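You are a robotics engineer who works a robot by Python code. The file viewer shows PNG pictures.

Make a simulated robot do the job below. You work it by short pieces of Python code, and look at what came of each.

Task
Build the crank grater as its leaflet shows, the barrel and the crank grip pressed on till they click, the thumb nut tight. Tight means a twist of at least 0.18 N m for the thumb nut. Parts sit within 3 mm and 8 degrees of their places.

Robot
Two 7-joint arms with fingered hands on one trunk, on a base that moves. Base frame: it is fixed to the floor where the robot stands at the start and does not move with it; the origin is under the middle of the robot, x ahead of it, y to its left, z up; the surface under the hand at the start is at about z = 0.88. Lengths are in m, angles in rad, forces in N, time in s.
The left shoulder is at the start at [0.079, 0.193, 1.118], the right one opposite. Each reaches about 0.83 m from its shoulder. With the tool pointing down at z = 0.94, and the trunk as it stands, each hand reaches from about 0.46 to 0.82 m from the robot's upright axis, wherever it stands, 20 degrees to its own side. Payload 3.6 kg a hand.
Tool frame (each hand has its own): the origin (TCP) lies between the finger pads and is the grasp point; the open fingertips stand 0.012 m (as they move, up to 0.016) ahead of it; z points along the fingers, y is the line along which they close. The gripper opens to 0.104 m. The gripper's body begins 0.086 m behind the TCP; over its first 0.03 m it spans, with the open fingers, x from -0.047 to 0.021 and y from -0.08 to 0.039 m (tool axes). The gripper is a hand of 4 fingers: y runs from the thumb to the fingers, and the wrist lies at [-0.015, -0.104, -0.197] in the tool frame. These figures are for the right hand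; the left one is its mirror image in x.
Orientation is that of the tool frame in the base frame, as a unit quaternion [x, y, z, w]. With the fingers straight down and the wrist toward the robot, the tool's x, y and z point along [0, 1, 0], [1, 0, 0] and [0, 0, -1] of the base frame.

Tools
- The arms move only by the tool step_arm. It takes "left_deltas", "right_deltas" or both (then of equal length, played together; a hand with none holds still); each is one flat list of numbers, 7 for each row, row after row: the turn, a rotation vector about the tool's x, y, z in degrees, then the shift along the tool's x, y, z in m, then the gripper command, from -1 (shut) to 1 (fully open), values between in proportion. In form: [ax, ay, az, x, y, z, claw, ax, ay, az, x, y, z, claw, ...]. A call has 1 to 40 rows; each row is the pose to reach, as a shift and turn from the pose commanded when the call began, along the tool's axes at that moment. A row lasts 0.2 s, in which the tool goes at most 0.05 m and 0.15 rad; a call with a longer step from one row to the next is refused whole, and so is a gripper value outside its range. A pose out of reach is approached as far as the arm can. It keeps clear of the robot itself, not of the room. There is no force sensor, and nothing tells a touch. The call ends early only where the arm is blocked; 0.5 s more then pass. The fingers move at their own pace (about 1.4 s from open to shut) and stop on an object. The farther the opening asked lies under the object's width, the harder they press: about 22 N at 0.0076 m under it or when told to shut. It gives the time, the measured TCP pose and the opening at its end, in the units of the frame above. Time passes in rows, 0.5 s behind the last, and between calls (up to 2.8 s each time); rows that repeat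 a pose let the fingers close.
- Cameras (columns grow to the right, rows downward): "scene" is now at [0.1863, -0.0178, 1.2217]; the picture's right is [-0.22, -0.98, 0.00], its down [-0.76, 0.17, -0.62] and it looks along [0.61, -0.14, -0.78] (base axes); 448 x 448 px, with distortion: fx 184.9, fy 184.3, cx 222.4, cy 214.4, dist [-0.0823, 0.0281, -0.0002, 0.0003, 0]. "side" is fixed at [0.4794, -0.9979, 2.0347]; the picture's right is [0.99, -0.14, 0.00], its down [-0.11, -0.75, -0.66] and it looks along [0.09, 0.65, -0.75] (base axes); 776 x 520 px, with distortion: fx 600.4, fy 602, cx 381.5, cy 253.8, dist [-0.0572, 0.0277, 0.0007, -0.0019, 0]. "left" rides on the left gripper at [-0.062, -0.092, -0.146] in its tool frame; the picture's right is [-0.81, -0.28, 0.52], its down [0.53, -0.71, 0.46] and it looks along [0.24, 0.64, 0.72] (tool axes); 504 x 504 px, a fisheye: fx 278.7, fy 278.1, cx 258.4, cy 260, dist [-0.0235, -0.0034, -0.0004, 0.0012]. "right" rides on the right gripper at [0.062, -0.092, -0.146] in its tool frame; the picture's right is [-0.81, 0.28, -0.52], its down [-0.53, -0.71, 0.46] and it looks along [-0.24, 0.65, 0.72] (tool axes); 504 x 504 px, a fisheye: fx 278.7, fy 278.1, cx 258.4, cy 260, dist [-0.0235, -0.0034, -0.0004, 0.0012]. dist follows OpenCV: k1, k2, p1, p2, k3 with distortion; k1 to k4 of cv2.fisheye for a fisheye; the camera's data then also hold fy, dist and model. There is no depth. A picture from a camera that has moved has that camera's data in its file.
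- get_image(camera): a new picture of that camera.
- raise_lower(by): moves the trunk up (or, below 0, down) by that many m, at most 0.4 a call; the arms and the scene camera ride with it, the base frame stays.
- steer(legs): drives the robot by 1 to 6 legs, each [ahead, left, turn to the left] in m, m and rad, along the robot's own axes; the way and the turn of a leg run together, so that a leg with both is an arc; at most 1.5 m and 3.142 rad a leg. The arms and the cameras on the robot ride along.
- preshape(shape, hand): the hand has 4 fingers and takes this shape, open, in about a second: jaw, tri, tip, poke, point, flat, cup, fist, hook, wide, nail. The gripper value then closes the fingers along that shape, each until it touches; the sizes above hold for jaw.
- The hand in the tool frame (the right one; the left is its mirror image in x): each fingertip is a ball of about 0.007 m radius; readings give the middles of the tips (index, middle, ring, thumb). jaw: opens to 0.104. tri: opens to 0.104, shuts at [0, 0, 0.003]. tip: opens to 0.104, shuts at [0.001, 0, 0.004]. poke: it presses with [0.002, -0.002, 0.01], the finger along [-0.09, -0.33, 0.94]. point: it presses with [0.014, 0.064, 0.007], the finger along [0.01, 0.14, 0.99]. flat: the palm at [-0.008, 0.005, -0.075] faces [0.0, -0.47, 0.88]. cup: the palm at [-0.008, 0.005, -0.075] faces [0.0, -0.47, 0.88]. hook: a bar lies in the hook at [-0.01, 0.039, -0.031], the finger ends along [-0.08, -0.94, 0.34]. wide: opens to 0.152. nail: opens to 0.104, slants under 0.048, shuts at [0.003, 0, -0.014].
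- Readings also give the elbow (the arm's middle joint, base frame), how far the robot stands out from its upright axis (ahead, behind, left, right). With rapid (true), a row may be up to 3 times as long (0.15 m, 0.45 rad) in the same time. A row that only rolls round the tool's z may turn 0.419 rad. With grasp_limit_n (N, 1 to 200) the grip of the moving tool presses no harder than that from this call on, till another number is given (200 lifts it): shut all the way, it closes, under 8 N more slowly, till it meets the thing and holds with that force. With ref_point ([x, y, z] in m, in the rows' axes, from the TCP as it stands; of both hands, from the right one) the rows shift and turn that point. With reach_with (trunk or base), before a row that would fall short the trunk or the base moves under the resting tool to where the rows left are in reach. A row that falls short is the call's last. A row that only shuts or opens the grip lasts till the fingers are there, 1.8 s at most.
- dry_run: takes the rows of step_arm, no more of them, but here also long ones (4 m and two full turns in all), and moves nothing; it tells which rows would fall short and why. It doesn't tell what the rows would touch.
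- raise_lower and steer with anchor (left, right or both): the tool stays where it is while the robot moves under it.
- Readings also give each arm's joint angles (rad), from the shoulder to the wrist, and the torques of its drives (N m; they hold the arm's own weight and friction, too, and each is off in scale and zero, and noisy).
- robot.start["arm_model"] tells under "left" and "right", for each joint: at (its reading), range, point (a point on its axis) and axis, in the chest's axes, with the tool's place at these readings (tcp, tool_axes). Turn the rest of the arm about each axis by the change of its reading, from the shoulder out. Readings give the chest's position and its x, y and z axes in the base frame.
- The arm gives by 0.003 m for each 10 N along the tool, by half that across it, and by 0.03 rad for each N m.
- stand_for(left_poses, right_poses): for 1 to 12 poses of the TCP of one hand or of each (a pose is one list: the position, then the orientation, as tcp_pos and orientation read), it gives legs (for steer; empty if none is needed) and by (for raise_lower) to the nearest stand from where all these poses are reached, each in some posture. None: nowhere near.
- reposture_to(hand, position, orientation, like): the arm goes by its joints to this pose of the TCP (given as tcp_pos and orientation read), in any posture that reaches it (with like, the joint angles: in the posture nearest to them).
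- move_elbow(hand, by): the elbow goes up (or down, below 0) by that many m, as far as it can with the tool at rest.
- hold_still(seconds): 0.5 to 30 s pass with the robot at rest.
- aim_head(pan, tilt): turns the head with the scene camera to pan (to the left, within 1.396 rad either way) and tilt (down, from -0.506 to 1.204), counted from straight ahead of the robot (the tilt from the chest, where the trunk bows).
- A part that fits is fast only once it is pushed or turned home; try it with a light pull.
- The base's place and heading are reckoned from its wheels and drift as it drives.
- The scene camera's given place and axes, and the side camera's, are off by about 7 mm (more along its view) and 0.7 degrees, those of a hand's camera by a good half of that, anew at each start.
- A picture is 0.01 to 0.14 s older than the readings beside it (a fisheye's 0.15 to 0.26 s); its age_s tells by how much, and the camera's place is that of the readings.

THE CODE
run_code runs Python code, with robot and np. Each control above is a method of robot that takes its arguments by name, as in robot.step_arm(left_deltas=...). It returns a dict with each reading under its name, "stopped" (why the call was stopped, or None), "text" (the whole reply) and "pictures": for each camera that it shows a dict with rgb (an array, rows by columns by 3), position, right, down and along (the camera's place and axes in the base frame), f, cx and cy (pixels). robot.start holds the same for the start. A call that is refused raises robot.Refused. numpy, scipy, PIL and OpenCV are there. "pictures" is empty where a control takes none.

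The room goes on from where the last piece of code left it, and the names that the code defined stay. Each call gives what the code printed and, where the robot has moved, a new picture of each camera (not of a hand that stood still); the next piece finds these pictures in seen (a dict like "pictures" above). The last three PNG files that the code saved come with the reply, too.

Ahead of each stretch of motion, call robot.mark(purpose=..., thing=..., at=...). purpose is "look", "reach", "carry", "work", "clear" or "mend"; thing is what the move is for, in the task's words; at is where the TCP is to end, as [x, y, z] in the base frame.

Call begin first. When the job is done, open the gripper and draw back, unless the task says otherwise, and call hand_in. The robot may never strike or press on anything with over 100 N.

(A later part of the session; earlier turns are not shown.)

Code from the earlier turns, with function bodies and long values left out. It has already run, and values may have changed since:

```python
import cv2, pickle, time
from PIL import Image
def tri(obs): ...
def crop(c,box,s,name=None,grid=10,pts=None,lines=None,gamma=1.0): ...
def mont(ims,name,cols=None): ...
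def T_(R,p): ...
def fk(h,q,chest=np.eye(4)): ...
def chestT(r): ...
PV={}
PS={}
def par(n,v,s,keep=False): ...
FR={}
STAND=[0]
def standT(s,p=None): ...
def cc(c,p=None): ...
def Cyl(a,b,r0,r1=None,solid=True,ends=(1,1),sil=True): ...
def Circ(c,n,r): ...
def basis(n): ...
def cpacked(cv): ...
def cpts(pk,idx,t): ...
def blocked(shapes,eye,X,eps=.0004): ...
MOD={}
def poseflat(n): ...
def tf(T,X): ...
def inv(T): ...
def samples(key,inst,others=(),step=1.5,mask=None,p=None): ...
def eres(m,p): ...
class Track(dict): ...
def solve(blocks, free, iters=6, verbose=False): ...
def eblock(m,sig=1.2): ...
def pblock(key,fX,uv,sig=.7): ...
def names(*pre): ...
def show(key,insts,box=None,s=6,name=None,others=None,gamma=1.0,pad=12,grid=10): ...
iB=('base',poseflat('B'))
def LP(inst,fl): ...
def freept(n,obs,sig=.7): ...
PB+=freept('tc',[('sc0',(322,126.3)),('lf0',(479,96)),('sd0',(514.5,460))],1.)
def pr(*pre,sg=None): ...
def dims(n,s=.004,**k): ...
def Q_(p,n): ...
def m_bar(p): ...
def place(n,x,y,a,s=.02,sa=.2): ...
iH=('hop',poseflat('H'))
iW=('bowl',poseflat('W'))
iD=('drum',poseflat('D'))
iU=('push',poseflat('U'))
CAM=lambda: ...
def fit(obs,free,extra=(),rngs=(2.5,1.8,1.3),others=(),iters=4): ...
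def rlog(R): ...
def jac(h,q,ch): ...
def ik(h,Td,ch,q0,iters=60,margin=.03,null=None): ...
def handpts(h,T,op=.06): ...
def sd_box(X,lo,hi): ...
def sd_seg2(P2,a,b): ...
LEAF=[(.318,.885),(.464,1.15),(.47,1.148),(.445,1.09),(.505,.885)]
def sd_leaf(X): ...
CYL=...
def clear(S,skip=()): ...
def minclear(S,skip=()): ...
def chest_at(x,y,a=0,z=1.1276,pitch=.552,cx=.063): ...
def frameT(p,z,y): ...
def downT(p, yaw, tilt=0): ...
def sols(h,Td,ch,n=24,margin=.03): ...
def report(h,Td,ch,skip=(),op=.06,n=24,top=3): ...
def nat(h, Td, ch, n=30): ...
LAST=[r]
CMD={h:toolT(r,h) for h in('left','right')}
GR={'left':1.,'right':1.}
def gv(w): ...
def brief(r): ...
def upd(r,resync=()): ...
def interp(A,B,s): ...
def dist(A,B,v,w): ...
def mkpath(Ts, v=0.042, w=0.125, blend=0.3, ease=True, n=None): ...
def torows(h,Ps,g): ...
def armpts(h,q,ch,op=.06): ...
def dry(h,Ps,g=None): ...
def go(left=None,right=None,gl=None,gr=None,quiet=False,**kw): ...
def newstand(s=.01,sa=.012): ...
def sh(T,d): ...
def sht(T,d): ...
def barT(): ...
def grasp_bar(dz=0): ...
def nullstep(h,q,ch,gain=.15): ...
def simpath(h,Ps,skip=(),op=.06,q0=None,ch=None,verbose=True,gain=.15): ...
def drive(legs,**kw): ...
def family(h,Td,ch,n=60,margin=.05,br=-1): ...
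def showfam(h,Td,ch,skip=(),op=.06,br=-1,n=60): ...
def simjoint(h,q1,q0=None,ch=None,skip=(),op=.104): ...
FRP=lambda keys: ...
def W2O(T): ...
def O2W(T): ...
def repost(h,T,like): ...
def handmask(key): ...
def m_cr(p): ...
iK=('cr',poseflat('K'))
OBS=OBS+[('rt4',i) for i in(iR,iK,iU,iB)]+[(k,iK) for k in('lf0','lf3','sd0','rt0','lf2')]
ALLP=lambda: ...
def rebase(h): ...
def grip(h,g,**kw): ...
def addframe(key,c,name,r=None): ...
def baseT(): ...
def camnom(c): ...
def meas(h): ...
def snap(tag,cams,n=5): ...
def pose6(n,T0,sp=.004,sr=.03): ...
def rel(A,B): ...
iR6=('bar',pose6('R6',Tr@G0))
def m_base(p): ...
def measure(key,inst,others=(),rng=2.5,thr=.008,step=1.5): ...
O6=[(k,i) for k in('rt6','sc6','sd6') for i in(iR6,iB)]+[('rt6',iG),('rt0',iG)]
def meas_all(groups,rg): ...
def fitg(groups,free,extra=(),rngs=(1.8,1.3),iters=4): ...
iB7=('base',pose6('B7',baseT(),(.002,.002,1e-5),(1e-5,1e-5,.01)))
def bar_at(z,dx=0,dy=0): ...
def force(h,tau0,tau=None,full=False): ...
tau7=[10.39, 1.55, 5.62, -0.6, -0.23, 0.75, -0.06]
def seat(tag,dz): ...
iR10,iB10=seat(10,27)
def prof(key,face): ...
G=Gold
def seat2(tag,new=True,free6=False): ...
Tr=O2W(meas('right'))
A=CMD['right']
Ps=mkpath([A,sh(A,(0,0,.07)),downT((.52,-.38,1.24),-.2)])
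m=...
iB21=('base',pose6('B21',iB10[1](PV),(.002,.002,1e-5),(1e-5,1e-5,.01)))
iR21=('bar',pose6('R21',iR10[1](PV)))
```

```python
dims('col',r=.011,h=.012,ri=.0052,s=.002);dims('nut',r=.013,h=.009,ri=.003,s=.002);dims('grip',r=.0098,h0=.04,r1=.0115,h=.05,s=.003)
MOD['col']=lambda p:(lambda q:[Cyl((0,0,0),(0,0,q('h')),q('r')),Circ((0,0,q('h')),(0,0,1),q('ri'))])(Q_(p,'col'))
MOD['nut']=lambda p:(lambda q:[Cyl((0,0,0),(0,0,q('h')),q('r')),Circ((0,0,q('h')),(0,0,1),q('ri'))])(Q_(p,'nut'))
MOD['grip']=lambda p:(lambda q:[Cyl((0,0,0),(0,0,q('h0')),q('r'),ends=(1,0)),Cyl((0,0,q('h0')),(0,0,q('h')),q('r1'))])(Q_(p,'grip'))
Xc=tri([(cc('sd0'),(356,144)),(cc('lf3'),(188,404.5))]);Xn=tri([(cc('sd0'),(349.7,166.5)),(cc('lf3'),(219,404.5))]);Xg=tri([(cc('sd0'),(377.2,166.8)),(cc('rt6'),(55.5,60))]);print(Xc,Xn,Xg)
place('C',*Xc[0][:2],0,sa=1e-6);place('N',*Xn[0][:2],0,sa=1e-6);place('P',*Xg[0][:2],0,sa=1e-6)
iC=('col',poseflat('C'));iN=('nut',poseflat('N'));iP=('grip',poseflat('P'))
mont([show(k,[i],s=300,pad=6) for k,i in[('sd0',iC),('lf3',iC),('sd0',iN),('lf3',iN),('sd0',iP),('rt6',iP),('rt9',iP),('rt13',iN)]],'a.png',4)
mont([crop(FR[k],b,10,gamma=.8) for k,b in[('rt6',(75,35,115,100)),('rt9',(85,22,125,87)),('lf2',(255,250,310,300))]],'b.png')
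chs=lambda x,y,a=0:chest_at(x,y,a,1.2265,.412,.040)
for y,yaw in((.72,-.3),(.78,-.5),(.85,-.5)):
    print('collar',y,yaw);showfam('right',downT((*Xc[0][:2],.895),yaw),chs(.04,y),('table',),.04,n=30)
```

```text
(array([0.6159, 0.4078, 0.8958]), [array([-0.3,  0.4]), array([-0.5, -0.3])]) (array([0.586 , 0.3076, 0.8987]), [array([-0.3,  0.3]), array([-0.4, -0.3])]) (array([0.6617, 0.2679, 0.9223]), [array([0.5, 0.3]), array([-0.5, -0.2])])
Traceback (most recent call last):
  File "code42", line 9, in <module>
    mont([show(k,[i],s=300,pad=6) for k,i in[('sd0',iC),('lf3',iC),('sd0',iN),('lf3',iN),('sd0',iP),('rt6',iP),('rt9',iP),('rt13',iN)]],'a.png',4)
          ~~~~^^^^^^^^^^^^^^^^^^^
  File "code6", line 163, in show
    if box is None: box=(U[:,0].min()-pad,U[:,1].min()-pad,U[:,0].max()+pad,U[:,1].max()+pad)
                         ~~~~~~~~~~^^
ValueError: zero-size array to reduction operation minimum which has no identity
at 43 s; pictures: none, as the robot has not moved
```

```python
_show=show
def show(key,insts,*a,**k):
    try: return _show(key,insts,*a,**k)
    except ValueError: return Image.new('RGB',(10,10))
mont([show(k,[i],s=300,pad=6) for k,i in[('sd0',iC),('lf3',iC),('sd0',iN),('lf3',iN),('sd0',iP),('rt6',iP),('rt9',iP),('rt13',iN)]],'a.png',4)
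mont([crop(FR[k],b,10,gamma=.8) for k,b in[('rt6',(75,35,115,100)),('rt9',(85,22,125,87)),('lf2',(255,250,310,300))]],'b.png')
chs=lambda x,y,a=0:chest_at(x,y,a,1.2265,.412,.040)
for y,yaw in((.72,-.3),(.78,-.5),(.85,-.5)):
    print('collar',y,yaw);showfam('right',downT((*Xc[0][:2],.895),yaw),chs(.04,y),('table',),.04,n=30)
```

```text
collar 0.72 -0.3
   [ 1.3   0.98 -1.04  1.68  0.67 -1.18  1.02] elb [0.26 0.28 1.11] ('leaf', -0.016, 6) leaf -0.016
   [ 0.98  0.75 -0.49  1.68  0.48 -1.36  0.73] elb [0.25 0.32 1.03] ('leaf', -0.004, 5) leaf -0.004
   [ 0.88  0.53 -0.19  1.68  0.31 -1.46  0.49] elb [0.25 0.38 0.99] ('leaf', 0.014, 5) leaf 0.014
   [ 0.86  0.25  0.08  1.68  0.09 -1.51  0.2 ] elb [0.26 0.45 0.96] ('leaf', 0.044, 6) leaf 0.044
   [ 0.92 -0.    0.33  1.68 -0.13 -1.51 -0.08] elb [0.27 0.52 0.96] ('leaf', 0.069, 8) leaf 0.069
   [-0.7   2.47  0.37  1.68  0.87 -0.53  1.84] elb [0.33 0.34 1.31] ('leaf', 0.01, 6) leaf 0.01
   [ 0.99 -0.18  0.53  1.68 -0.29 -1.46 -0.28] elb [0.29 0.57 0.97] ('leaf', 0.069, 8) leaf 0.069
   [-0.85  2.28  0.69  1.68  0.88 -0.72  1.58] elb [0.31 0.3  1.26] ('leaf', -0.004, 6) leaf -0.004
   [ 1.13 -0.34  0.76  1.68 -0.44 -1.38 -0.5 ] elb [0.31 0.61 1.  ] ('leaf', 0.069, 8) leaf 0.069
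   [ 2.3  -0.28  2.47  1.68 -0.86 -0.53 -1.67] elb [0.39 0.6  1.29] ('leaf', 0.069, 8) leaf 0.069
collar 0.78 -0.5
   [ 2.22  0.96 -2.34  1.6   0.91 -0.81  1.55] elb [0.29 0.34 1.24] ('leaf', 0.022, 6) leaf 0.022
   [ 1.64  1.08 -1.5   1.6   0.77 -1.07  1.27] elb [0.26 0.33 1.16] ('leaf', 0.014, 6) leaf 0.014
   [ 1.45  1.06 -1.24  1.6   0.72 -1.14  1.19] elb [0.26 0.33 1.14] ('leaf', 0.014, 6) leaf 0.014
   [ 1.28  1.02 -0.99  1.6   0.66 -1.2   1.1 ] elb [0.25 0.33 1.11] ('leaf', 0.016, 6) leaf 0.016
   [ 1.05  0.88 -0.6   1.6   0.53 -1.32  0.92] elb [0.24 0.36 1.06] ('leaf', 0.023, 5) leaf 0.023
   [ 0.89  0.6  -0.17  1.6   0.29 -1.45  0.62] elb [0.24 0.41 1.  ] ('leaf', 0.044, 5) leaf 0.044
   [ 0.88  0.34  0.1   1.6   0.06 -1.5   0.34] elb [0.26 0.48 0.97] ('leaf', 0.069, 6) leaf 0.069
   [-0.7   2.4   0.36  1.6   0.97 -0.58  1.81] elb [0.32 0.38 1.3 ] ('leaf', 0.037, 6) leaf 0.037
   [ 1.07 -0.15  0.65  1.6  -0.4  -1.4  -0.22] elb [0.31 0.62 0.99] ('grip', 0.086, 14) leaf 0.089
   [ 1.24 -0.3   0.92  1.6  -0.57 -1.29 -0.44] elb [0.33 0.66 1.02] ('grip', 0.086, 14) leaf 0.089
   [ 2.31 -0.14  2.5   1.6  -0.92 -0.39 -1.57] elb [0.4  0.61 1.3 ] ('grip', 0.086, 14) leaf 0.089
collar 0.85 -0.5
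   [ 1.53  1.14 -1.34  1.46  0.85 -0.97  1.04] elb [0.24 0.39 1.16] ('leaf', 0.037, 6) leaf 0.037
   [ 1.33  1.11 -1.05  1.46  0.78 -1.04  0.96] elb [0.24 0.39 1.13] ('leaf', 0.038, 6) leaf 0.038
   [ 1.16  1.05 -0.78  1.46  0.71 -1.11  0.87] elb [0.23 0.4  1.1 ] ('leaf', 0.04, 6) leaf 0.04
   [ 1.03  0.95 -0.53  1.46  0.63 -1.19  0.76] elb [0.23 0.41 1.08] ('leaf', 0.045, 6) leaf 0.045
   [ 0.93  0.8  -0.25  1.46  0.49 -1.29  0.6 ] elb [0.23 0.44 1.04] ('leaf', 0.054, 6) leaf 0.054
   [-0.66  2.52  0.02  1.46  1.03 -0.25  1.9 ] elb [0.33 0.48 1.31] ('leaf', 0.071, 6) leaf 0.071
   [-0.71  2.29  0.33  1.46  1.1  -0.46  1.56] elb [0.3  0.43 1.29] ('leaf', 0.054, 6) leaf 0.054
   [ 1.14  0.    0.74  1.46 -0.31 -1.37 -0.3 ] elb [0.32 0.64 1.  ] ('grip', 0.086, 14) leaf 0.089
   [ 1.33 -0.15  1.05  1.46 -0.53 -1.26 -0.55] elb [0.35 0.68 1.04] ('grip', 0.086, 14) leaf 0.089
at 43 s; pictures: a.png, b.png
```

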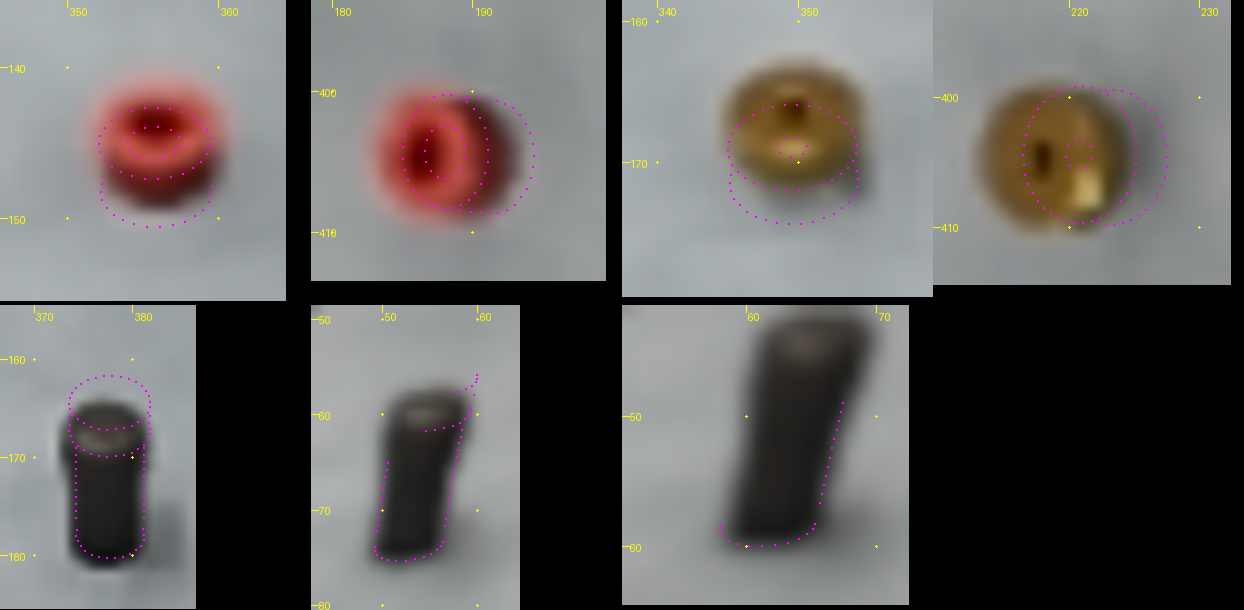

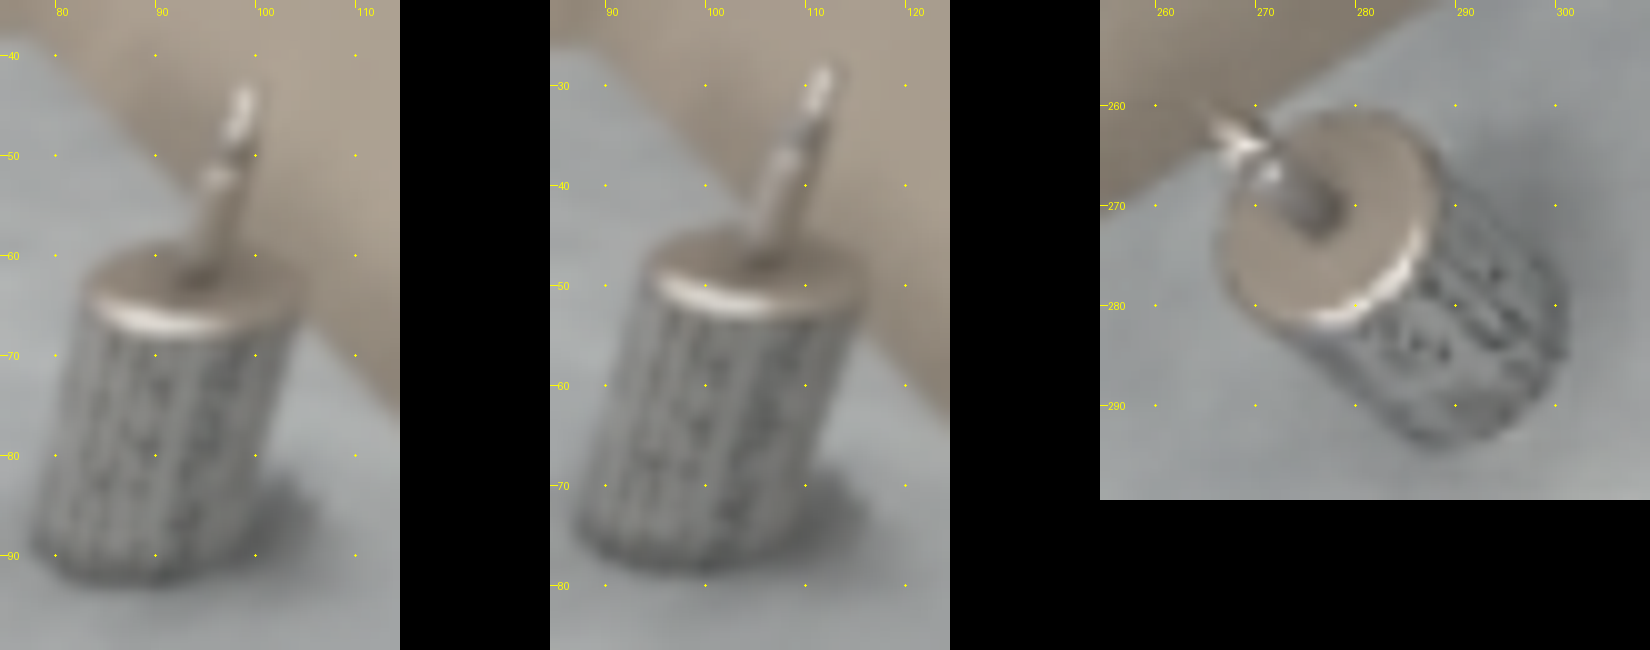

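```python
robot.mark(purpose="reach",thing="red collar",at=[0.616,0.41,0.895])
r=drive([[-0.02,0.98,0.002]])
r=upd(robot.preshape(shape='tri',hand='right'));GR['right']=1.;print(r['right_fingertips'],r['right_grip_width'])
snap(22,['right','scene','left','side'])
```

```text
t 50.1 stopped stopped in leg 1: the robot was blocked (the scanner: something stands in the base's way); the commanded pose is now the measured one base [0.0523, 0.2362, 0.002] chest [0.0894, 0.2327, 1.2283]
  left [0.5088, 0.3164, 1.2719] [0.708, 0.706, 0.0, 0.0] w 0.1038 q [2.217, 0.546, -0.984, 1.89, 1.33, -2.009, 1.187] elb [0.3715, 0.5645, 1.3]
  right [0.5106, -0.0435, 1.2422] [0.774, 0.633, 0.003, -0.001] w 0.0644 q [2.213, 1.105, -1.08, 1.981, 1.377, -1.84, 0.967] elb [0.2617, -0.2277, 1.2716]
[[0.0084, 0.058, 0.0026], [-0.0093, 0.0593, 0.0038], [-0.0245, -0.0069, -0.0535], [-0.0002, -0.0584, 0.002]] 0.1017
at 51 s; pictures: scene, right, left, side
```

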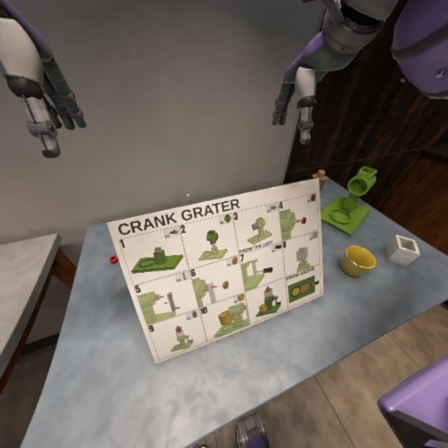

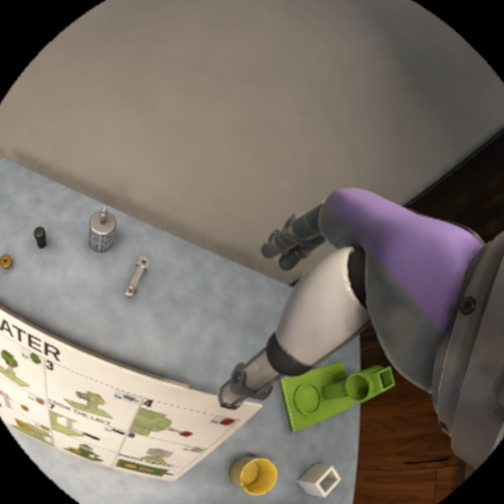

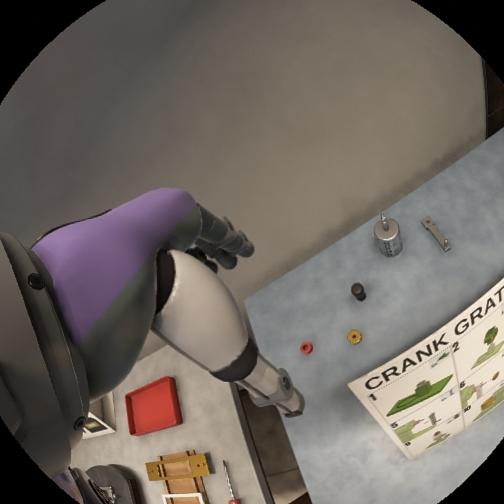

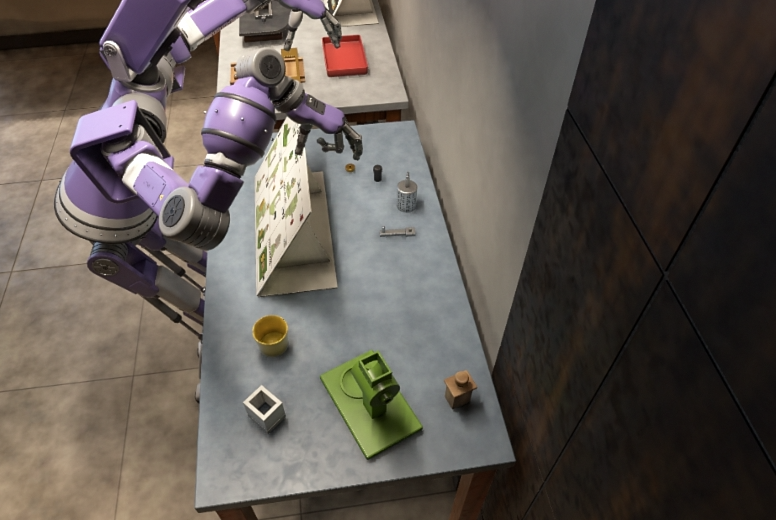

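```python
iRs=('bar',lambda p,c=None:iB[1](p,c)@T_(np.eye(3),(0,p['seat.y'],p['seat.z'])));par('seat.z',.079,.003);par('seat.y',0,.0003)
PV['C.y']+=.003;PV['N.y']+=.007;PV['nut.h']=.014;PV['grip.h']=.043;PV['grip.h0']=.034;PV['P.y']-=.003
dims('nut',h0=.006,s=.002);PS['nut.h']=(.014,.003)
MOD['nut']=lambda p:(lambda q:[Cyl((0,0,q('h0')),(0,0,q('h')),q('r')),Circ((0,0,q('h')),(0,0,1),q('ri'))])(Q_(p,'nut'))
O22=[('rt22',i) for i in(iB,iRs,iH,iW,iK,iD)]+[('sc22',i) for i in(iB,iRs,iH,iW)]+[('lf22',i) for i in(iK,iD)]
sg,M=fit(O22,names('s2'),rngs=(6,4,2.5),others=[iB,iRs]);pr('s2',sg=sg)
mont([show(k,[i],s=300,pad=6) for k,i in[('lf22',iC),('lf22',iN),('lf22',iP),('lf22',iD),('lf22',iK),('rt22',iN),('rt22',iP),('rt22',iD),('rt22',iRs),('sc22',iRs),('sd22',iRs),('rt22',iK)]],'a.png',4)
```

```text
s2.x=0.0039±0.0002, s2.y=0.0070±0.0002, s2.a=0.0051±0.0007, s2.z=-0.0000±0.0002
at 51 s; pictures: a.png
```

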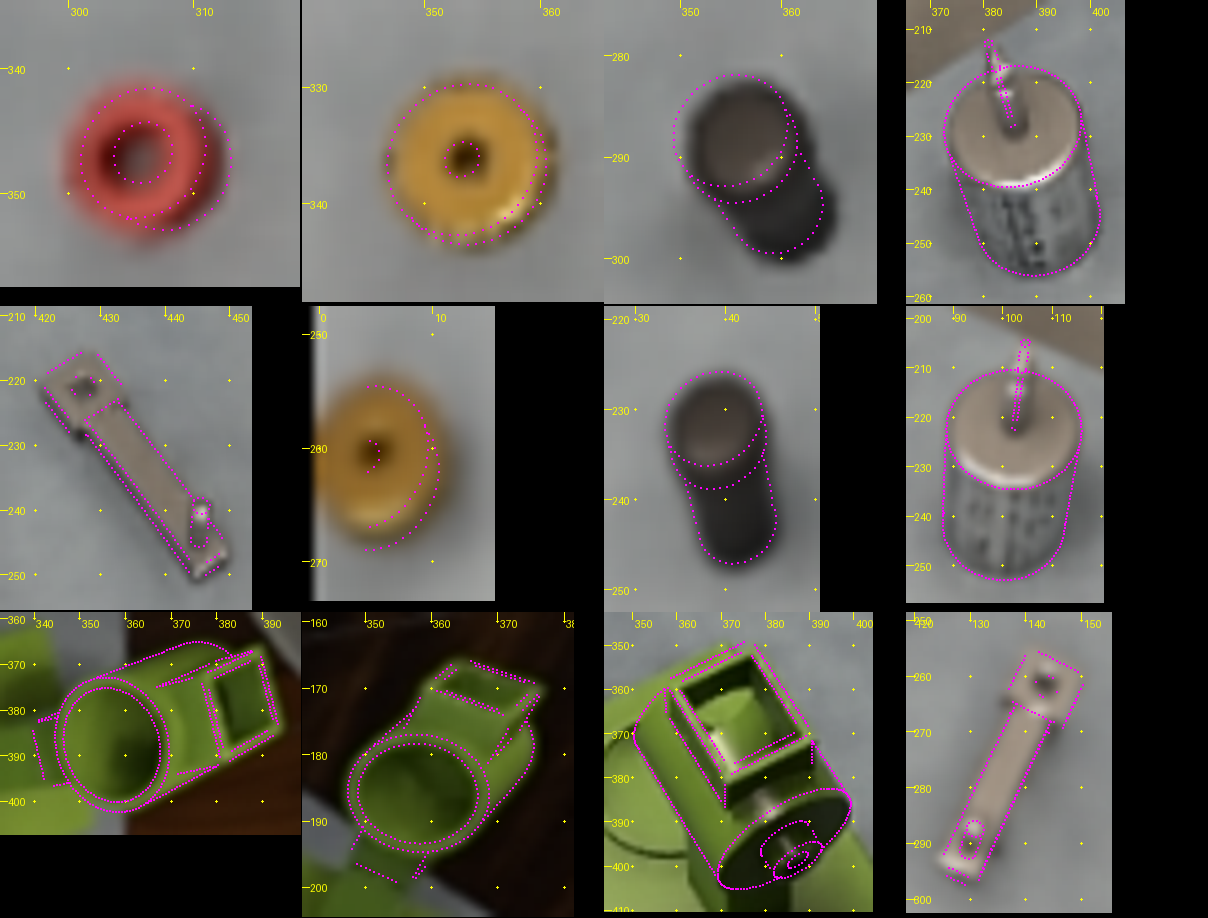

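```python
par('drum.sr',.0045,.0005);par('drum.tr',.003,.0004)
PV['C.y']+=.001;PV['C.x']-=.001;PV['col.r']=.012
O22b=O22+[('sd22',iB),('sd22',iRs),('lf22',iC),('lf22',iN),('lf22',iP),('rt22',iP),('lf3',iC),('lf3',iN),('sd0',iC),('sd0',iN),('sd0',iP)]+[(k+'21',i) for k in('rt','sc') for i in(iB,iRs)]+[('rt21',iH),('rt21',iW),('rt21',iU)]
ALLP1=ALLP;ALLP=lambda:ALLP1()+names('C','col','N','nut','P','grip','seat')
GR1=[(OBS,()),(O6+[('rt6',iD),('rt6',iK)],[iR6,iB]),(O22b,[iB,iRs])]
sg,M=fitg(GR1,ALLP()+names('R6'),PB[15:],rngs=(2.2,1.6,1.3))
for n in [('right','left'),('s1','s2','tz','B','base','seat'),('bar',),('D','drum'),('C','col','N','nut','P','grip'),('K','cr')]: pr(*n,sg=sg)
CYL['grip']=(PV['P.x'],PV['P.y'],.012,PV['tz']+PV['grip.h']);CYL['drum']=(PV['D.x'],PV['D.y'],.027,1.005)
def drum_grasp(psi,tau,e0=.023):
    z=np.array([np.cos(psi)*np.cos(tau),np.sin(psi)*np.cos(tau),-np.sin(tau)]);return frameT((PV['D.x'],PV['D.y'],PV['tz']+e0),z,(-np.sin(psi),np.cos(psi),0))
ch=chestT(LAST[0])
for psi,tau in((-80,30),(-95,30),(-110,30),(-95,40)):
    print(psi,tau);T=W2O(drum_grasp(np.radians(psi),np.radians(tau)));showfam('left',T,ch,('drum','table'),.08,br=0,n=30)
```

```text
left.r0=-0.0036±0.0025, left.t0=0.0003±0.0016, left.r1=0.0024±0.0023, left.t1=-0.0003±0.0016, left.r2=0.0008±0.0017, left.t2=0.0033±0.0018, left.f=0.0010±0.0017, right.r0=-0.0023±0.0014, right.t0=0.0001±0.0012, right.r1=-0.0010±0.0011, right.t1=-0.0012±0.0013, right.r2=-0.0050±0.0013, right.t2=0.0000±0.0014, right.f=0.0001±0.0011
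tz=0.8813±0.0018, B.x=0.5541±0.0010, B.y=-0.4355±0.0010, B.a=-1.1964±0.0022, base.x0=-0.1249±0.0003, base.x1=0.0838±0.0003, base.w=0.0642±0.0001, base.h=0.0141±0.0004, base.px=0.0192±0.0003, base.py=0.0168±0.0002, base.ph=0.0767±0.0006, base.gx=0.0110±0.0004, base.gy=0.0090±0.0003, base.gh=0.1003±0.0007, base.rc=-0.0659±0.0003, base.ri=0.0338±0.0002, base.rh=0.0019±0.0007, s1.x=0.0017±0.0005, s1.y=-0.0022±0.0005, s1.a=0.0003±0.0010, s1.z=0.0000±0.0002, base.ro=0.0375±0.0002, s2.x=0.0042±0.0008, s2.y=0.0066±0.0008, s2.a=0.0050±0.0014, s2.z=0.0000±0.0003, seat.z=0.0790±0.0006, seat.y=0.0003±0.0002
bar.fx=0.0202±0.0007, bar.fy=0.0166±0.0004, bar.H=0.0580±0.0004, bar.R=0.0323±0.0001, bar.x0=-0.0342±0.0004, bar.x1=0.0400±0.0004, bar.cx0=-0.0251±0.0004, bar.cx1=0.0263±0.0004, bar.cy=0.0207±0.0001, bar.ct=0.1081±0.0005, bar.cw=0.0036±0.0001, bar.br=0.0118±0.0005, bar.bx=0.0504±0.0005, bar.ri=0.0274±0.0002, bar.hr=0.0050±0.0003
drum.r=0.0269±0.0002, drum.h=0.0690±0.0005, drum.sr=0.0049±0.0003, drum.sh=0.1067±0.0017, drum.tr=0.0029±0.0004, drum.th=0.1183±0.0013, D.x=0.7225±0.0014, D.y=0.1488±0.0012, D.a=0.0000±0.0000
col.r=0.0116±0.0005, col.h=0.0117±0.0014, col.ri=0.0055±0.0007, nut.r=0.0141±0.0005, nut.h=0.0131±0.0014, nut.ri=0.0031±0.0008, grip.r=0.0105±0.0005, grip.h0=0.0410±0.0026, grip.r1=0.0107±0.0008, grip.h=0.0459±0.0017, C.x=0.6175±0.0018, C.y=0.4122±0.0018, C.a=0.0000±0.0000, N.x=0.5873±0.0017, N.y=0.3128±0.0016, N.a=0.0000±0.0000, P.x=0.6602±0.0016, P.y=0.2628±0.0014, P.a=-0.0000±0.0000, nut.h0=0.0055±0.0015
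cr.hx=0.0116±0.0002, cr.hy=0.0119±0.0002, cr.hh=0.0099±0.0007, cr.sq=0.0044±0.0004, cr.L=0.0797±0.0008, cr.w=0.0072±0.0002, cr.h=0.0090±0.0005, cr.pl=0.0707±0.0007, cr.pr=0.0027±0.0004, cr.ph=0.0284±0.0012, K.x=0.7144±0.0012, K.y=0.0458±0.0011, K.a=3.0743±0.0068
-80 30
   [ 1.82  0.19 -2.19  1.07  2.43  0.27  0.67] elb [0.41 0.46 1.16] ('grip', -0.008, 20) leaf 0.006
   [ 1.67  0.26 -1.86  1.07  2.81  0.18 -0.02] elb [0.4  0.48 1.12] ('grip', -0.008, 20) leaf 0.003
   [ 1.64  0.27 -1.8   1.07 -0.21 -0.17  2.95] elb [0.4  0.48 1.11] ('grip', -0.008, 20) leaf 0.002
   [ 1.59  0.28 -1.69  1.07  0.03 -0.17  2.61] elb [0.39 0.48 1.1 ] ('grip', -0.008, 20) leaf 0.001
   [ 1.42  0.27 -1.36  1.07 -2.54  0.23 -1.4 ] elb [0.37 0.48 1.06] ('grip', -0.008, 20) leaf -0.007
   [ 1.31  0.24 -1.14  1.07 -2.39  0.3  -1.76] elb [0.36 0.47 1.04] ('leaf', -0.014, 6) leaf -0.014
   [ 1.23  0.19 -0.95  1.07 -2.34  0.38 -1.97] elb [0.35 0.46 1.02] ('leaf', -0.022, 6) leaf -0.022
   [ 1.22  0.18 -0.93  1.07  0.8  -0.38  1.15] elb [0.35 0.46 1.02] ('leaf', -0.023, 6) leaf -0.023
   [ 1.11  0.07 -0.64  1.07  0.78 -0.5   0.87] elb [0.33 0.43 1.  ] ('leaf', -0.036, 6) leaf -0.036
   [ 1.03 -0.09 -0.32  1.07  0.69 -0.64  0.6 ] elb [0.31 0.39 0.98] ('leaf', -0.054, 6) leaf -0.054
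   [ 1.   -0.27  0.01  1.07  0.56 -0.76  0.35] elb [0.3  0.34 0.99] ('leaf', -0.067, 5) leaf -0.067
   [ 1.   -0.34  0.13  1.07 -2.63  0.79 -2.88] elb [0.3  0.32 0.99] ('leaf', -0.076, 5) leaf -0.076
-95 30
   [ 1.85  0.05 -2.49  0.74  1.19  0.47  2.08] elb [0.41 0.42 1.16] ('grip', -0.01, 20) leaf 0.018
   [ 1.74  0.14 -2.09  0.74 -2.57 -0.34 -0.81] elb [0.41 0.44 1.13] ('grip', -0.01, 20) leaf 0.022
   [ 1.53  0.19 -1.48  0.74  2.51 -0.35 -0.14] elb [0.39 0.45 1.09] ('grip', -0.01, 20) leaf 0.018
   [ 1.46  0.17 -1.28  0.74  2.18 -0.41  0.01] elb [0.38 0.45 1.07] ('grip', -0.01, 20) leaf 0.014
   [ 1.4   0.15 -1.09  0.74  1.93 -0.47  0.09] elb [0.38 0.45 1.06] ('grip', -0.01, 20) leaf 0.009
   [ 1.31  0.08 -0.78  0.74  1.6  -0.59  0.13] elb [0.37 0.43 1.04] ('grip', -0.01, 20) leaf -0.002
   [ 1.26  0.01 -0.54  0.74  1.38 -0.68  0.12] elb [0.36 0.41 1.03] ('leaf', -0.011, 5) leaf -0.011
   [ 1.21 -0.11 -0.2   0.74  1.08 -0.81  0.05] elb [0.35 0.39 1.03] ('leaf', -0.028, 5) leaf -0.028
   [ 1.21 -0.23  0.15  0.74  0.81 -0.92 -0.05] elb [0.35 0.36 1.03] ('leaf', -0.044, 5) leaf -0.044
-110 30
-95 40
   [ 1.94  0.03 -2.52  0.85  1.12  0.3   2.09] elb [0.42 0.42 1.19] ('leaf', 0.006, 5) leaf 0.006
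   [ 1.94  0.04 -2.49  0.85 -2.07 -0.29 -1.03] elb [0.42 0.42 1.18] ('leaf', 0.007, 5) leaf 0.007
   [ 1.89  0.09 -2.33  0.85 -2.39 -0.23 -0.86] elb [0.42 0.43 1.17] ('grip', 0.007, 20) leaf 0.013
   [ 1.85  0.13 -2.19  0.85 -2.75 -0.2  -0.62] elb [0.42 0.44 1.16] ('grip', 0.007, 20) leaf 0.017
   [ 1.82  0.15 -2.11  0.85  0.12  0.19  2.71] elb [0.41 0.45 1.16] ('grip', 0.007, 20) leaf 0.02
   [ 1.7   0.2  -1.79  0.85 -0.79  0.23 -2.94] elb [0.41 0.46 1.13] ('grip', 0.007, 20) leaf 0.023
   [ 1.45  0.17 -1.17  0.85 -1.61  0.48 -2.67] elb [0.38 0.45 1.07] ('grip', 0.007, 20) leaf 0.009
   [ 1.38  0.13 -0.96  0.85  1.35 -0.57  0.45] elb [0.38 0.44 1.06] ('leaf', 0.001, 5) leaf 0.001
   [ 1.34  0.1  -0.83  0.85 -1.89  0.63 -2.72] elb [0.37 0.43 1.05] ('leaf', -0.005, 5) leaf -0.005
   [ 1.24 -0.02 -0.47  0.85  0.99 -0.78  0.31] elb [0.36 0.4  1.03] ('leaf', -0.024, 5) leaf -0.024
   [ 1.2  -0.14 -0.17  0.85  0.77 -0.88  0.19] elb [0.35 0.38 1.03] ('leaf', -0.041, 5) leaf -0.041
   [ 1.2  -0.15 -0.17  0.85 -2.37  0.89 -2.95] elb [0.35 0.37 1.03] ('leaf', -0.041, 5) leaf -0.041
   [ 1.21 -0.32  0.25  0.85  0.47 -1.   -0.  ] elb [0.34 0.33 1.03] ('leaf', -0.059, 5) leaf -0.059
at 51 s; pictures: none, as the robot has not moved
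```

```python
def armpts(h,q,ch,op=.06):
    T,p,_=fk(h,q,ch);L=[]
    for t in(.3,.55,.8,1): L.append([*(p[1]+(p[3]-p[1])*t),.058])
    for t,rr in((.25,.052),(.45,.064),(.62,.064),(.8,.048)): L.append([*(p[3]+(p[5]-p[3])*t),rr])
    L.append([*p[5],.05]);return np.vstack([L,handpts(h,T,op)])
def sd_leaf(X):
    P2=X[:,[0,2]];d=np.min([sd_seg2(P2,LEAF[i],LEAF[(i+1)%5]) for i in range(5)],0)
    ins=np.array([cv2.pointPolygonTest(np.array(LEAF,np.float32),(float(a),float(b)),False)>0 for a,b in P2]);d=np.where(ins,-d,d)
    dy=np.maximum(-.113-X[:,1],X[:,1]-.317);return np.hypot(np.maximum(d,0),np.maximum(dy,0))+np.minimum(np.maximum(d,dy),0)
print('leaf tl',tri([(cc('sc22'),(108.3,221.5)),(cc('lf22'),(346.5,384)),(cc('sc1'),(156.8,113.7))]))
def swivel(h,Td,ch,q0,skip=(),op=.08,step=.2,W=None):
    # walk the self-motion both ways from q0
    W=standT(STAND[0]) if W is None else W;q0,e=ik(h,Td,ch,q0)
    if e>1e-3: print('   unreachable',round(e,3));return []
    out=[q0]
    for sgn in(1,-1):
        q=q0.copy();n0=None
        for i in range(14):
            n=np.linalg.svd(jac(h,q,ch)[1])[2][-1];n=n*np.sign(n@n0) if n0 is not None else n*sgn*np.sign(n[2]);n0=n
            q2,e=ik(h,Td,ch,q+n*step*1.5)
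            if e>2e-4 or np.abs(q2-q).max()<.03: break
            q=q2;out.append(q)
    out.sort(key=lambda q:fk(h,q,ch)[1][3][2])
    for q in out:
        S=armpts(h,q,ch,op);S[:,:3]=tf(W,S[:,:3]);c=clear(S,skip);print('   ',q.round(2),'elb',fk(h,q,ch)[1][3].round(2),{k:v for k,v in c.items() if v[0]<.06})
    return out
bx,by,ba=LAST[0]['robot x, y, heading']
for z,pit,cx in[(1.1276,.552,.063)]:
  for psi,tau in((-85,42),(-98,42)):
    print(z,psi,tau);swivel('left',W2O(drum_grasp(np.radians(psi),np.radians(tau),.021)),chest_at(bx,by,ba,z,pit,cx),[1.45,.17,-1.17,1.,1.5,-.5,.45],('drum','table'))
```

```text
leaf tl (array([0.4663, 0.3135, 1.149 ]), [array([-0.6,  0.3]), array([ 0.7, -0.7]), array([-0. , -0.1])])
1.1276 -85 42
    [ 1.26 -0.18 -0.24  1.38  0.39 -1.16  0.71] elb [0.35 0.37 0.9 ] {'leaf': (-0.042, 5), 'wall': (0.048, 13), 'grip': (0.005, 20)}
    [ 1.23 -0.31 -0.07  1.38  0.27 -1.2   0.56] elb [0.34 0.33 0.91] {'leaf': (-0.063, 5), 'wall': (0.048, 13), 'grip': (0.005, 20)}
    [ 1.3  -0.04 -0.42  1.38  0.49 -1.09  0.86] elb [0.36 0.4  0.91] {'leaf': (-0.023, 6), 'wall': (0.048, 13), 'grip': (0.005, 20)}
    [ 1.23 -0.37  0.01  1.38  0.22 -1.22  0.49] elb [0.34 0.32 0.91] {'leaf': (-0.071, 5), 'wall': (0.048, 13), 'grip': (0.005, 20)}
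    [ 1.37  0.08 -0.6   1.38  0.59 -1.01  1.01] elb [0.38 0.44 0.92] {'leaf': (-0.01, 6), 'wall': (0.048, 13), 'grip': (0.005, 20)}
    [ 1.46  0.18 -0.78  1.38  0.68 -0.93  1.15] elb [0.39 0.47 0.94] {'leaf': (0.002, 6), 'wall': (0.048, 13), 'grip': (0.005, 20)}
    [ 1.56  0.27 -0.98  1.38  0.75 -0.83  1.29] elb [0.4  0.49 0.97] {'leaf': (0.013, 6), 'wall': (0.048, 13), 'grip': (0.005, 20)}
    [ 1.68  0.33 -1.18  1.38  0.81 -0.74  1.43] elb [0.41 0.5  1.  ] {'leaf': (0.022, 6), 'wall': (0.048, 13), 'grip': (0.005, 20)}
    [ 1.8   0.36 -1.38  1.38  0.85 -0.64  1.57] elb [0.42 0.51 1.03] {'leaf': (0.029, 6), 'wall': (0.048, 13), 'grip': (0.005, 20)}
    [ 1.93  0.37 -1.58  1.38  0.87 -0.54  1.72] elb [0.43 0.52 1.06] {'leaf': (0.034, 6), 'wall': (0.048, 13), 'grip': (0.005, 20)}
    [ 2.05  0.36 -1.77  1.38  0.86 -0.45  1.89] elb [0.43 0.51 1.09] {'leaf': (0.038, 6), 'wall': (0.048, 13), 'grip': (0.005, 20)}
    [ 2.16  0.33 -1.94  1.38  0.82 -0.36  2.08] elb [0.44 0.51 1.12] {'leaf': (0.039, 6), 'wall': (0.048, 13), 'grip': (0.005, 20)}
    [ 2.24  0.29 -2.08  1.38  0.72 -0.3   2.29] elb [0.44 0.5  1.14] {'leaf': (0.039, 6), 'wall': (0.048, 13), 'grip': (0.005, 20)}
    [ 2.31  0.26 -2.19  1.38  0.59 -0.25  2.52] elb [0.44 0.49 1.16] {'leaf': (0.039, 6), 'wall': (0.048, 13), 'grip': (0.005, 20)}
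    [ 2.35  0.22 -2.28  1.38  0.44 -0.22  2.75] elb [0.44 0.48 1.17] {'leaf': (0.036, 5), 'wall': (0.048, 13), 'grip': (0.005, 20)}
    [ 2.39  0.19 -2.34  1.38  0.28 -0.2   2.97] elb [0.44 0.47 1.18] {'leaf': (0.03, 5), 'wall': (0.048, 13), 'grip': (0.005, 20)}
1.1276 -98 42
    [ 1.37 -0.13 -0.22  1.2   0.66 -1.18  0.45] elb [0.38 0.38 0.93] {'leaf': (-0.021, 5), 'wall': (0.041, 14), 'grip': (0.008, 20)}
    [ 1.35 -0.25 -0.03  1.2   0.52 -1.26  0.33] elb [0.37 0.35 0.93] {'leaf': (-0.038, 5), 'wall': (0.041, 14), 'grip': (0.008, 20)}
    [ 1.4  -0.01 -0.41  1.2   0.8  -1.09  0.55] elb [0.38 0.41 0.93] {'leaf': (-0.003, 5), 'wall': (0.041, 14), 'grip': (0.008, 20)}
    [ 1.36 -0.37  0.16  1.2   0.38 -1.31  0.21] elb [0.36 0.32 0.94] {'leaf': (-0.052, 5), 'wall': (0.041, 14), 'grip': (0.008, 20)}
    [ 1.46  0.1  -0.6   1.2   0.94 -0.99  0.65] elb [0.39 0.44 0.94] {'leaf': (0.014, 5), 'wall': (0.041, 14), 'grip': (0.008, 20)}
    [ 1.54  0.19 -0.8   1.2   1.06 -0.88  0.74] elb [0.4  0.47 0.96] {'leaf': (0.029, 5), 'wall': (0.041, 14), 'grip': (0.008, 20)}
    [ 1.63  0.26 -1.    1.2   1.19 -0.77  0.81] elb [0.41 0.49 0.99] {'leaf': (0.042, 5), 'wall': (0.041, 14), 'grip': (0.008, 20)}
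    [ 1.74  0.31 -1.21  1.2   1.32 -0.65  0.87] elb [0.42 0.5  1.01] {'leaf': (0.05, 6), 'wall': (0.041, 14), 'grip': (0.008, 20)}
    [ 1.85  0.34 -1.41  1.2   1.45 -0.54  0.91] elb [0.43 0.51 1.04] {'leaf': (0.056, 6), 'wall': (0.041, 14), 'grip': (0.008, 20)}
    [ 1.96  0.35 -1.62  1.2   1.6  -0.42  0.92] elb [0.43 0.51 1.07] {'wall': (0.041, 14), 'grip': (0.008, 20)}
    [ 2.07  0.33 -1.8   1.2   1.77 -0.32  0.89] elb [0.44 0.5  1.09] {'wall': (0.041, 14), 'grip': (0.008, 20)}
    [ 2.14  0.31 -1.94  1.2   1.97 -0.24  0.8 ] elb [0.44 0.5  1.11] {'wall': (0.041, 14), 'grip': (0.008, 20)}
    [ 2.2   0.29 -2.05  1.2   2.2  -0.19  0.66] elb [0.44 0.49 1.13] {'wall': (0.041, 14), 'grip': (0.008, 20)}
    [ 2.23  0.27 -2.12  1.2   2.42 -0.15  0.49] elb [0.44 0.49 1.14] {'wall': (0.041, 14), 'grip': (0.008, 20)}
    [ 2.26  0.25 -2.17  1.2   2.65 -0.14  0.3 ] elb [0.44 0.48 1.14] {'wall': (0.041, 14), 'grip': (0.008, 20)}
    [ 2.28  0.24 -2.21  1.2   2.83 -0.13  0.15] elb [0.44 0.48 1.15] {'leaf': (0.058, 5), 'wall': (0.041, 14), 'grip': (0.008, 20)}
at 51 s; pictures: none, as the robot has not moved
```

```python
ch=chestT(LAST[0])
for dx,psi,tau in((.085,-112,30),(.085,-118,30)):
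    print(dx,psi,tau);swivel('left',W2O(drum_grasp(np.radians(psi),np.radians(tau),.022)),sh(ch,(dx,0,0)),[1.45,.17,-1.17,1.,1.5,-.5,.45],('drum','table'),step=.3)
def axisT(x=0):  # frame on the barrel's axis: x along the shaft, z up
    return baseT()@T_(np.eye(3),(x,0,PV['seat.z']+PV['bar.H']))
def ins_pose(x,phi=0,tau=np.radians(30)):
    A=axisT(x);e=A[:3,0];rho=A[:3,2]*np.cos(phi)-A[:3,1]*np.sin(phi);return frameT(A[:3,3],-rho*np.cos(tau)-e*np.sin(tau),np.cross(rho,e))
for y in(-.45,-.6):
  for x in(-.055,-.135):
    print('insert',y,x);swivel('left',ins_pose(x),chs(0,y),[1.9,.9,-1.4,1.7,1.3,-1.5,.8],('post',),step=.5,W=np.eye(4))
```

```text
0.085 -112 30
    [ 1.06 -0.08 -0.15  1.    1.1  -1.16 -0.03] elb [0.41 0.39 0.99] {'leaf': (0.02, 4), 'wall': (0.035, 14), 'grip': (0.013, 20)}
    [ 1.06 -0.24  0.14  1.    0.84 -1.29 -0.13] elb [0.4  0.36 1.  ] {'leaf': (-0.013, 3), 'wall': (0.035, 14), 'grip': (0.013, 20)}
    [ 1.11  0.06 -0.44  1.    1.35 -1.01  0.03] elb [0.41 0.43 1.  ] {'leaf': (0.041, 5), 'wall': (0.035, 14), 'grip': (0.013, 20)}
    [ 1.09 -0.35  0.38  1.    0.64 -1.38 -0.23] elb [0.4  0.33 1.01] {'leaf': (-0.041, 3), 'wall': (0.035, 14), 'grip': (0.013, 20)}
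    [ 1.1  -0.37  0.43  1.    0.6  -1.4  -0.25] elb [0.4  0.32 1.01] {'leaf': (-0.046, 3), 'wall': (0.035, 14), 'grip': (0.013, 20)}
    [ 1.19  0.18 -0.73  1.    1.62 -0.85  0.05] elb [0.43 0.46 1.01] {'wall': (0.035, 14), 'grip': (0.013, 20)}
    [ 1.29  0.27 -1.01  1.    1.9  -0.71  0.01] elb [0.44 0.48 1.04] {'wall': (0.035, 14), 'grip': (0.013, 20)}
    [ 1.4   0.32 -1.27  1.    2.2  -0.59 -0.09] elb [0.45 0.5  1.06] {'wall': (0.035, 14), 'grip': (0.013, 20)}
    [ 1.51  0.34 -1.5   1.    2.52 -0.52 -0.24] elb [0.47 0.5  1.09] {'wall': (0.035, 14), 'grip': (0.013, 20)}
    [ 1.6   0.33 -1.7   1.    2.83 -0.47 -0.41] elb [0.47 0.5  1.11] {'wall': (0.035, 14), 'grip': (0.013, 20)}
0.085 -118 30
    [ 1.16 -0.11 -0.08  0.82  1.11 -1.25 -0.17] elb [0.43 0.39 1.01] {'leaf': (0.019, 3), 'wall': (0.03, 19), 'grip': (0.023, 20)}
    [ 1.19  0.01 -0.38  0.82  1.39 -1.12 -0.13] elb [0.43 0.42 1.02] {'leaf': (0.044, 4), 'wall': (0.03, 19), 'grip': (0.023, 20)}
    [ 1.17 -0.23  0.22  0.82  0.83 -1.36 -0.25] elb [0.42 0.36 1.02] {'leaf': (-0.01, 3), 'wall': (0.03, 19), 'grip': (0.023, 20)}
    [ 1.25  0.11 -0.68  0.82  1.67 -0.99 -0.12] elb [0.44 0.44 1.03] {'wall': (0.03, 19), 'grip': (0.023, 20)}
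    [ 1.22 -0.35  0.52  0.82  0.56 -1.44 -0.35] elb [0.43 0.33 1.03] {'leaf': (-0.036, 3), 'wall': (0.03, 19), 'grip': (0.023, 20)}
    [ 1.23 -0.36  0.57  0.82  0.52 -1.45 -0.37] elb [0.43 0.33 1.04] {'leaf': (-0.04, 3), 'wall': (0.03, 19), 'grip': (0.023, 20)}
    [ 1.34  0.19 -0.97  0.82  1.97 -0.87 -0.16] elb [0.45 0.46 1.05] {'wall': (0.03, 19), 'grip': (0.023, 20)}
    [ 1.43  0.24 -1.24  0.82  2.28 -0.77 -0.24] elb [0.46 0.47 1.07] {'wall': (0.03, 19), 'grip': (0.023, 20)}
    [ 1.53  0.26 -1.5   0.82  2.6  -0.7  -0.36] elb [0.47 0.48 1.09] {'wall': (0.03, 19), 'grip': (0.023, 20)}
    [ 1.6   0.26 -1.68  0.82  2.83 -0.67 -0.46] elb [0.48 0.48 1.1 ] {'wall': (0.03, 19), 'grip': (0.023, 20)}
insert -0.45 -0.055
    [ 2.03  0.17 -1.7   1.51  0.99 -1.97  1.43] elb [ 0.37 -0.23  1.23] {}
    [ 2.33  0.07 -2.11  1.51  1.37 -1.65  1.56] elb [ 0.36 -0.26  1.31] {}
    [ 2.59 -0.16 -2.49  1.51  1.74 -1.29  1.57] elb [ 0.32 -0.32  1.37] {}
    [ 2.61 -0.19 -2.54  1.51  1.79 -1.24  1.56] elb [ 0.32 -0.33  1.38] {}
insert -0.45 -0.135
    [ 2.07  0.43 -1.74  1.81  1.01 -1.97  1.49] elb [ 0.35 -0.15  1.24] {}
    [ 2.4   0.3  -2.16  1.81  1.31 -1.64  1.63] elb [ 0.34 -0.19  1.33] {}
    [ 2.67  0.04 -2.53  1.81  1.6  -1.24  1.68] elb [ 0.31 -0.26  1.4 ] {}
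insert -0.6 -0.055
    [ 1.92  0.62 -1.56  1.79  0.79 -1.95  1.22] elb [ 0.33 -0.25  1.2 ] {}
    [ 1.98  0.62 -1.64  1.79  0.85 -1.91  1.26] elb [ 0.33 -0.25  1.22] {}
    [ 2.33  0.53 -2.11  1.79  1.13 -1.63  1.45] elb [ 0.33 -0.27  1.3 ] {}
    [ 2.61  0.29 -2.53  1.79  1.4  -1.28  1.56] elb [ 0.32 -0.33  1.38] {}
insert -0.6 -0.135
    [ 1.74  0.86 -1.34  1.97  0.67 -1.98  1.07] elb [ 0.28 -0.19  1.17] {}
    [ 1.97  0.88 -1.63  1.97  0.81 -1.87  1.19] elb [ 0.28 -0.19  1.21] {}
    [ 2.37  0.79 -2.13  1.97  1.02 -1.63  1.38] elb [ 0.28 -0.2   1.29] {}
    [ 2.65  0.58 -2.54  1.97  1.2  -1.34  1.52] elb [ 0.29 -0.25  1.37] {}
at 51 s; pictures: none, as the robot has not moved
```

```python
robot.mark(purpose="reach",thing="drum",at=[0.72,0.142,0.904])
r=drive([[0.085,-0.01,0.0]]);PS[f's{STAND[0]}.x']=(PV['s2.x'],.004);PS[f's{STAND[0]}.y']=(PV['s2.y'],.004)
r=upd(robot.preshape(shape='tri',hand='left'));GR['left']=1.;print(r['left_fingertips'])
snap(23,['right','left','scene'])
O23=[('rt23',i) for i in(iK,iD,iB,iRs)]+[('lf23',i) for i in(iK,iD,iC,iN,iP)]
sg,M=fit(O23,names('s3'),rngs=(4,2.5,1.5),others=[iB,iRs]);pr('s3',sg=sg)
Tg=W2O(drum_grasp(np.radians(-114),np.radians(30),.022));Tp=sh(sht(Tg,(0,0,-.055)),(0,0,.015))
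CMD['left']=meas('left');A=CMD['left'];print(A[:3,3],Tp[:3,3])
Tmid=interp(A,Tp,.55);Tmid[:3,3]=(.71,.27,1.16)
Ps=mkpath([A,Tmid,Tp]);q=simpath('left',Ps,gain=0,op=.1);dry('left',Ps)
simpath('left',mkpath([Tp,Tg]),gain=0,q0=q,op=.08,skip=('drum',))
```

```text
t 53.4 stopped stopped in leg 1: the robot was blocked (the scanner: something stands in the base's way); the commanded pose is now the measured one base [0.0534, 0.2322, -0.002] chest [0.0917, 0.2312, 1.2282]
  left [0.5135, 0.318, 1.2734] [0.708, 0.706, 0.0, 0.0] w 0.1038 q [2.217, 0.546, -0.984, 1.89, 1.33, -2.009, 1.187] elb [0.3784, 0.5649, 1.3013]
  right [0.512, -0.0432, 1.2436] [0.774, 0.633, 0.003, -0.001] w 0.1017 q [2.213, 1.105, -1.08, 1.981, 1.377, -1.84, 0.967] elb [0.2677, -0.226, 1.27]
[[-0.0089, 0.0582, 0.0026], [0.0086, 0.0589, 0.0042], [0.0263, -0.0074, -0.0511], [0.0, -0.0598, 0.0021]]
s3.x=0.0048±0.0002, s3.y=0.0075±0.0002, s3.a=0.0014±0.0006, s3.z=-0.0001±0.0002
[0.5103 0.3175 1.2729] [0.7375 0.1845 0.9459]
left 13 rows; err 0.0438 lim (0.06, 6, 0) {'leaf': (0.032, 4, 12), 'wall': (0.016, 14, 9), 'table': (0.031, 11, 12), 'drum': (-0.003, 9, 12), 'grip': (0.028, 15, 12)} end q [ 1.62 -0.04 -0.65  0.1   1.86 -1.11 -0.45] elbow [0.41  0.393 1.134]
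dry: left hand would fall short: row 11, 12, 13 (row 11: the arm is stretched; short by 0.013 m and 0.035 rad; the last pose is in reach with the trunk moved by -0.1 m; with reach_with the robot looks for a place from which the rows are in reach)
left 4 rows; err 0.0459 lim (0.06, 4, 0) {'leaf': (0.004, 4, 3), 'table': (-0.011, 11, 3), 'grip': (-0.01, 20, 3)} end q [ 1.54 -0.12 -0.64  0.1   1.87 -1.02 -0.5 ] elbow [0.399 0.37  1.112]
at 54 s; pictures: scene, right, side
```

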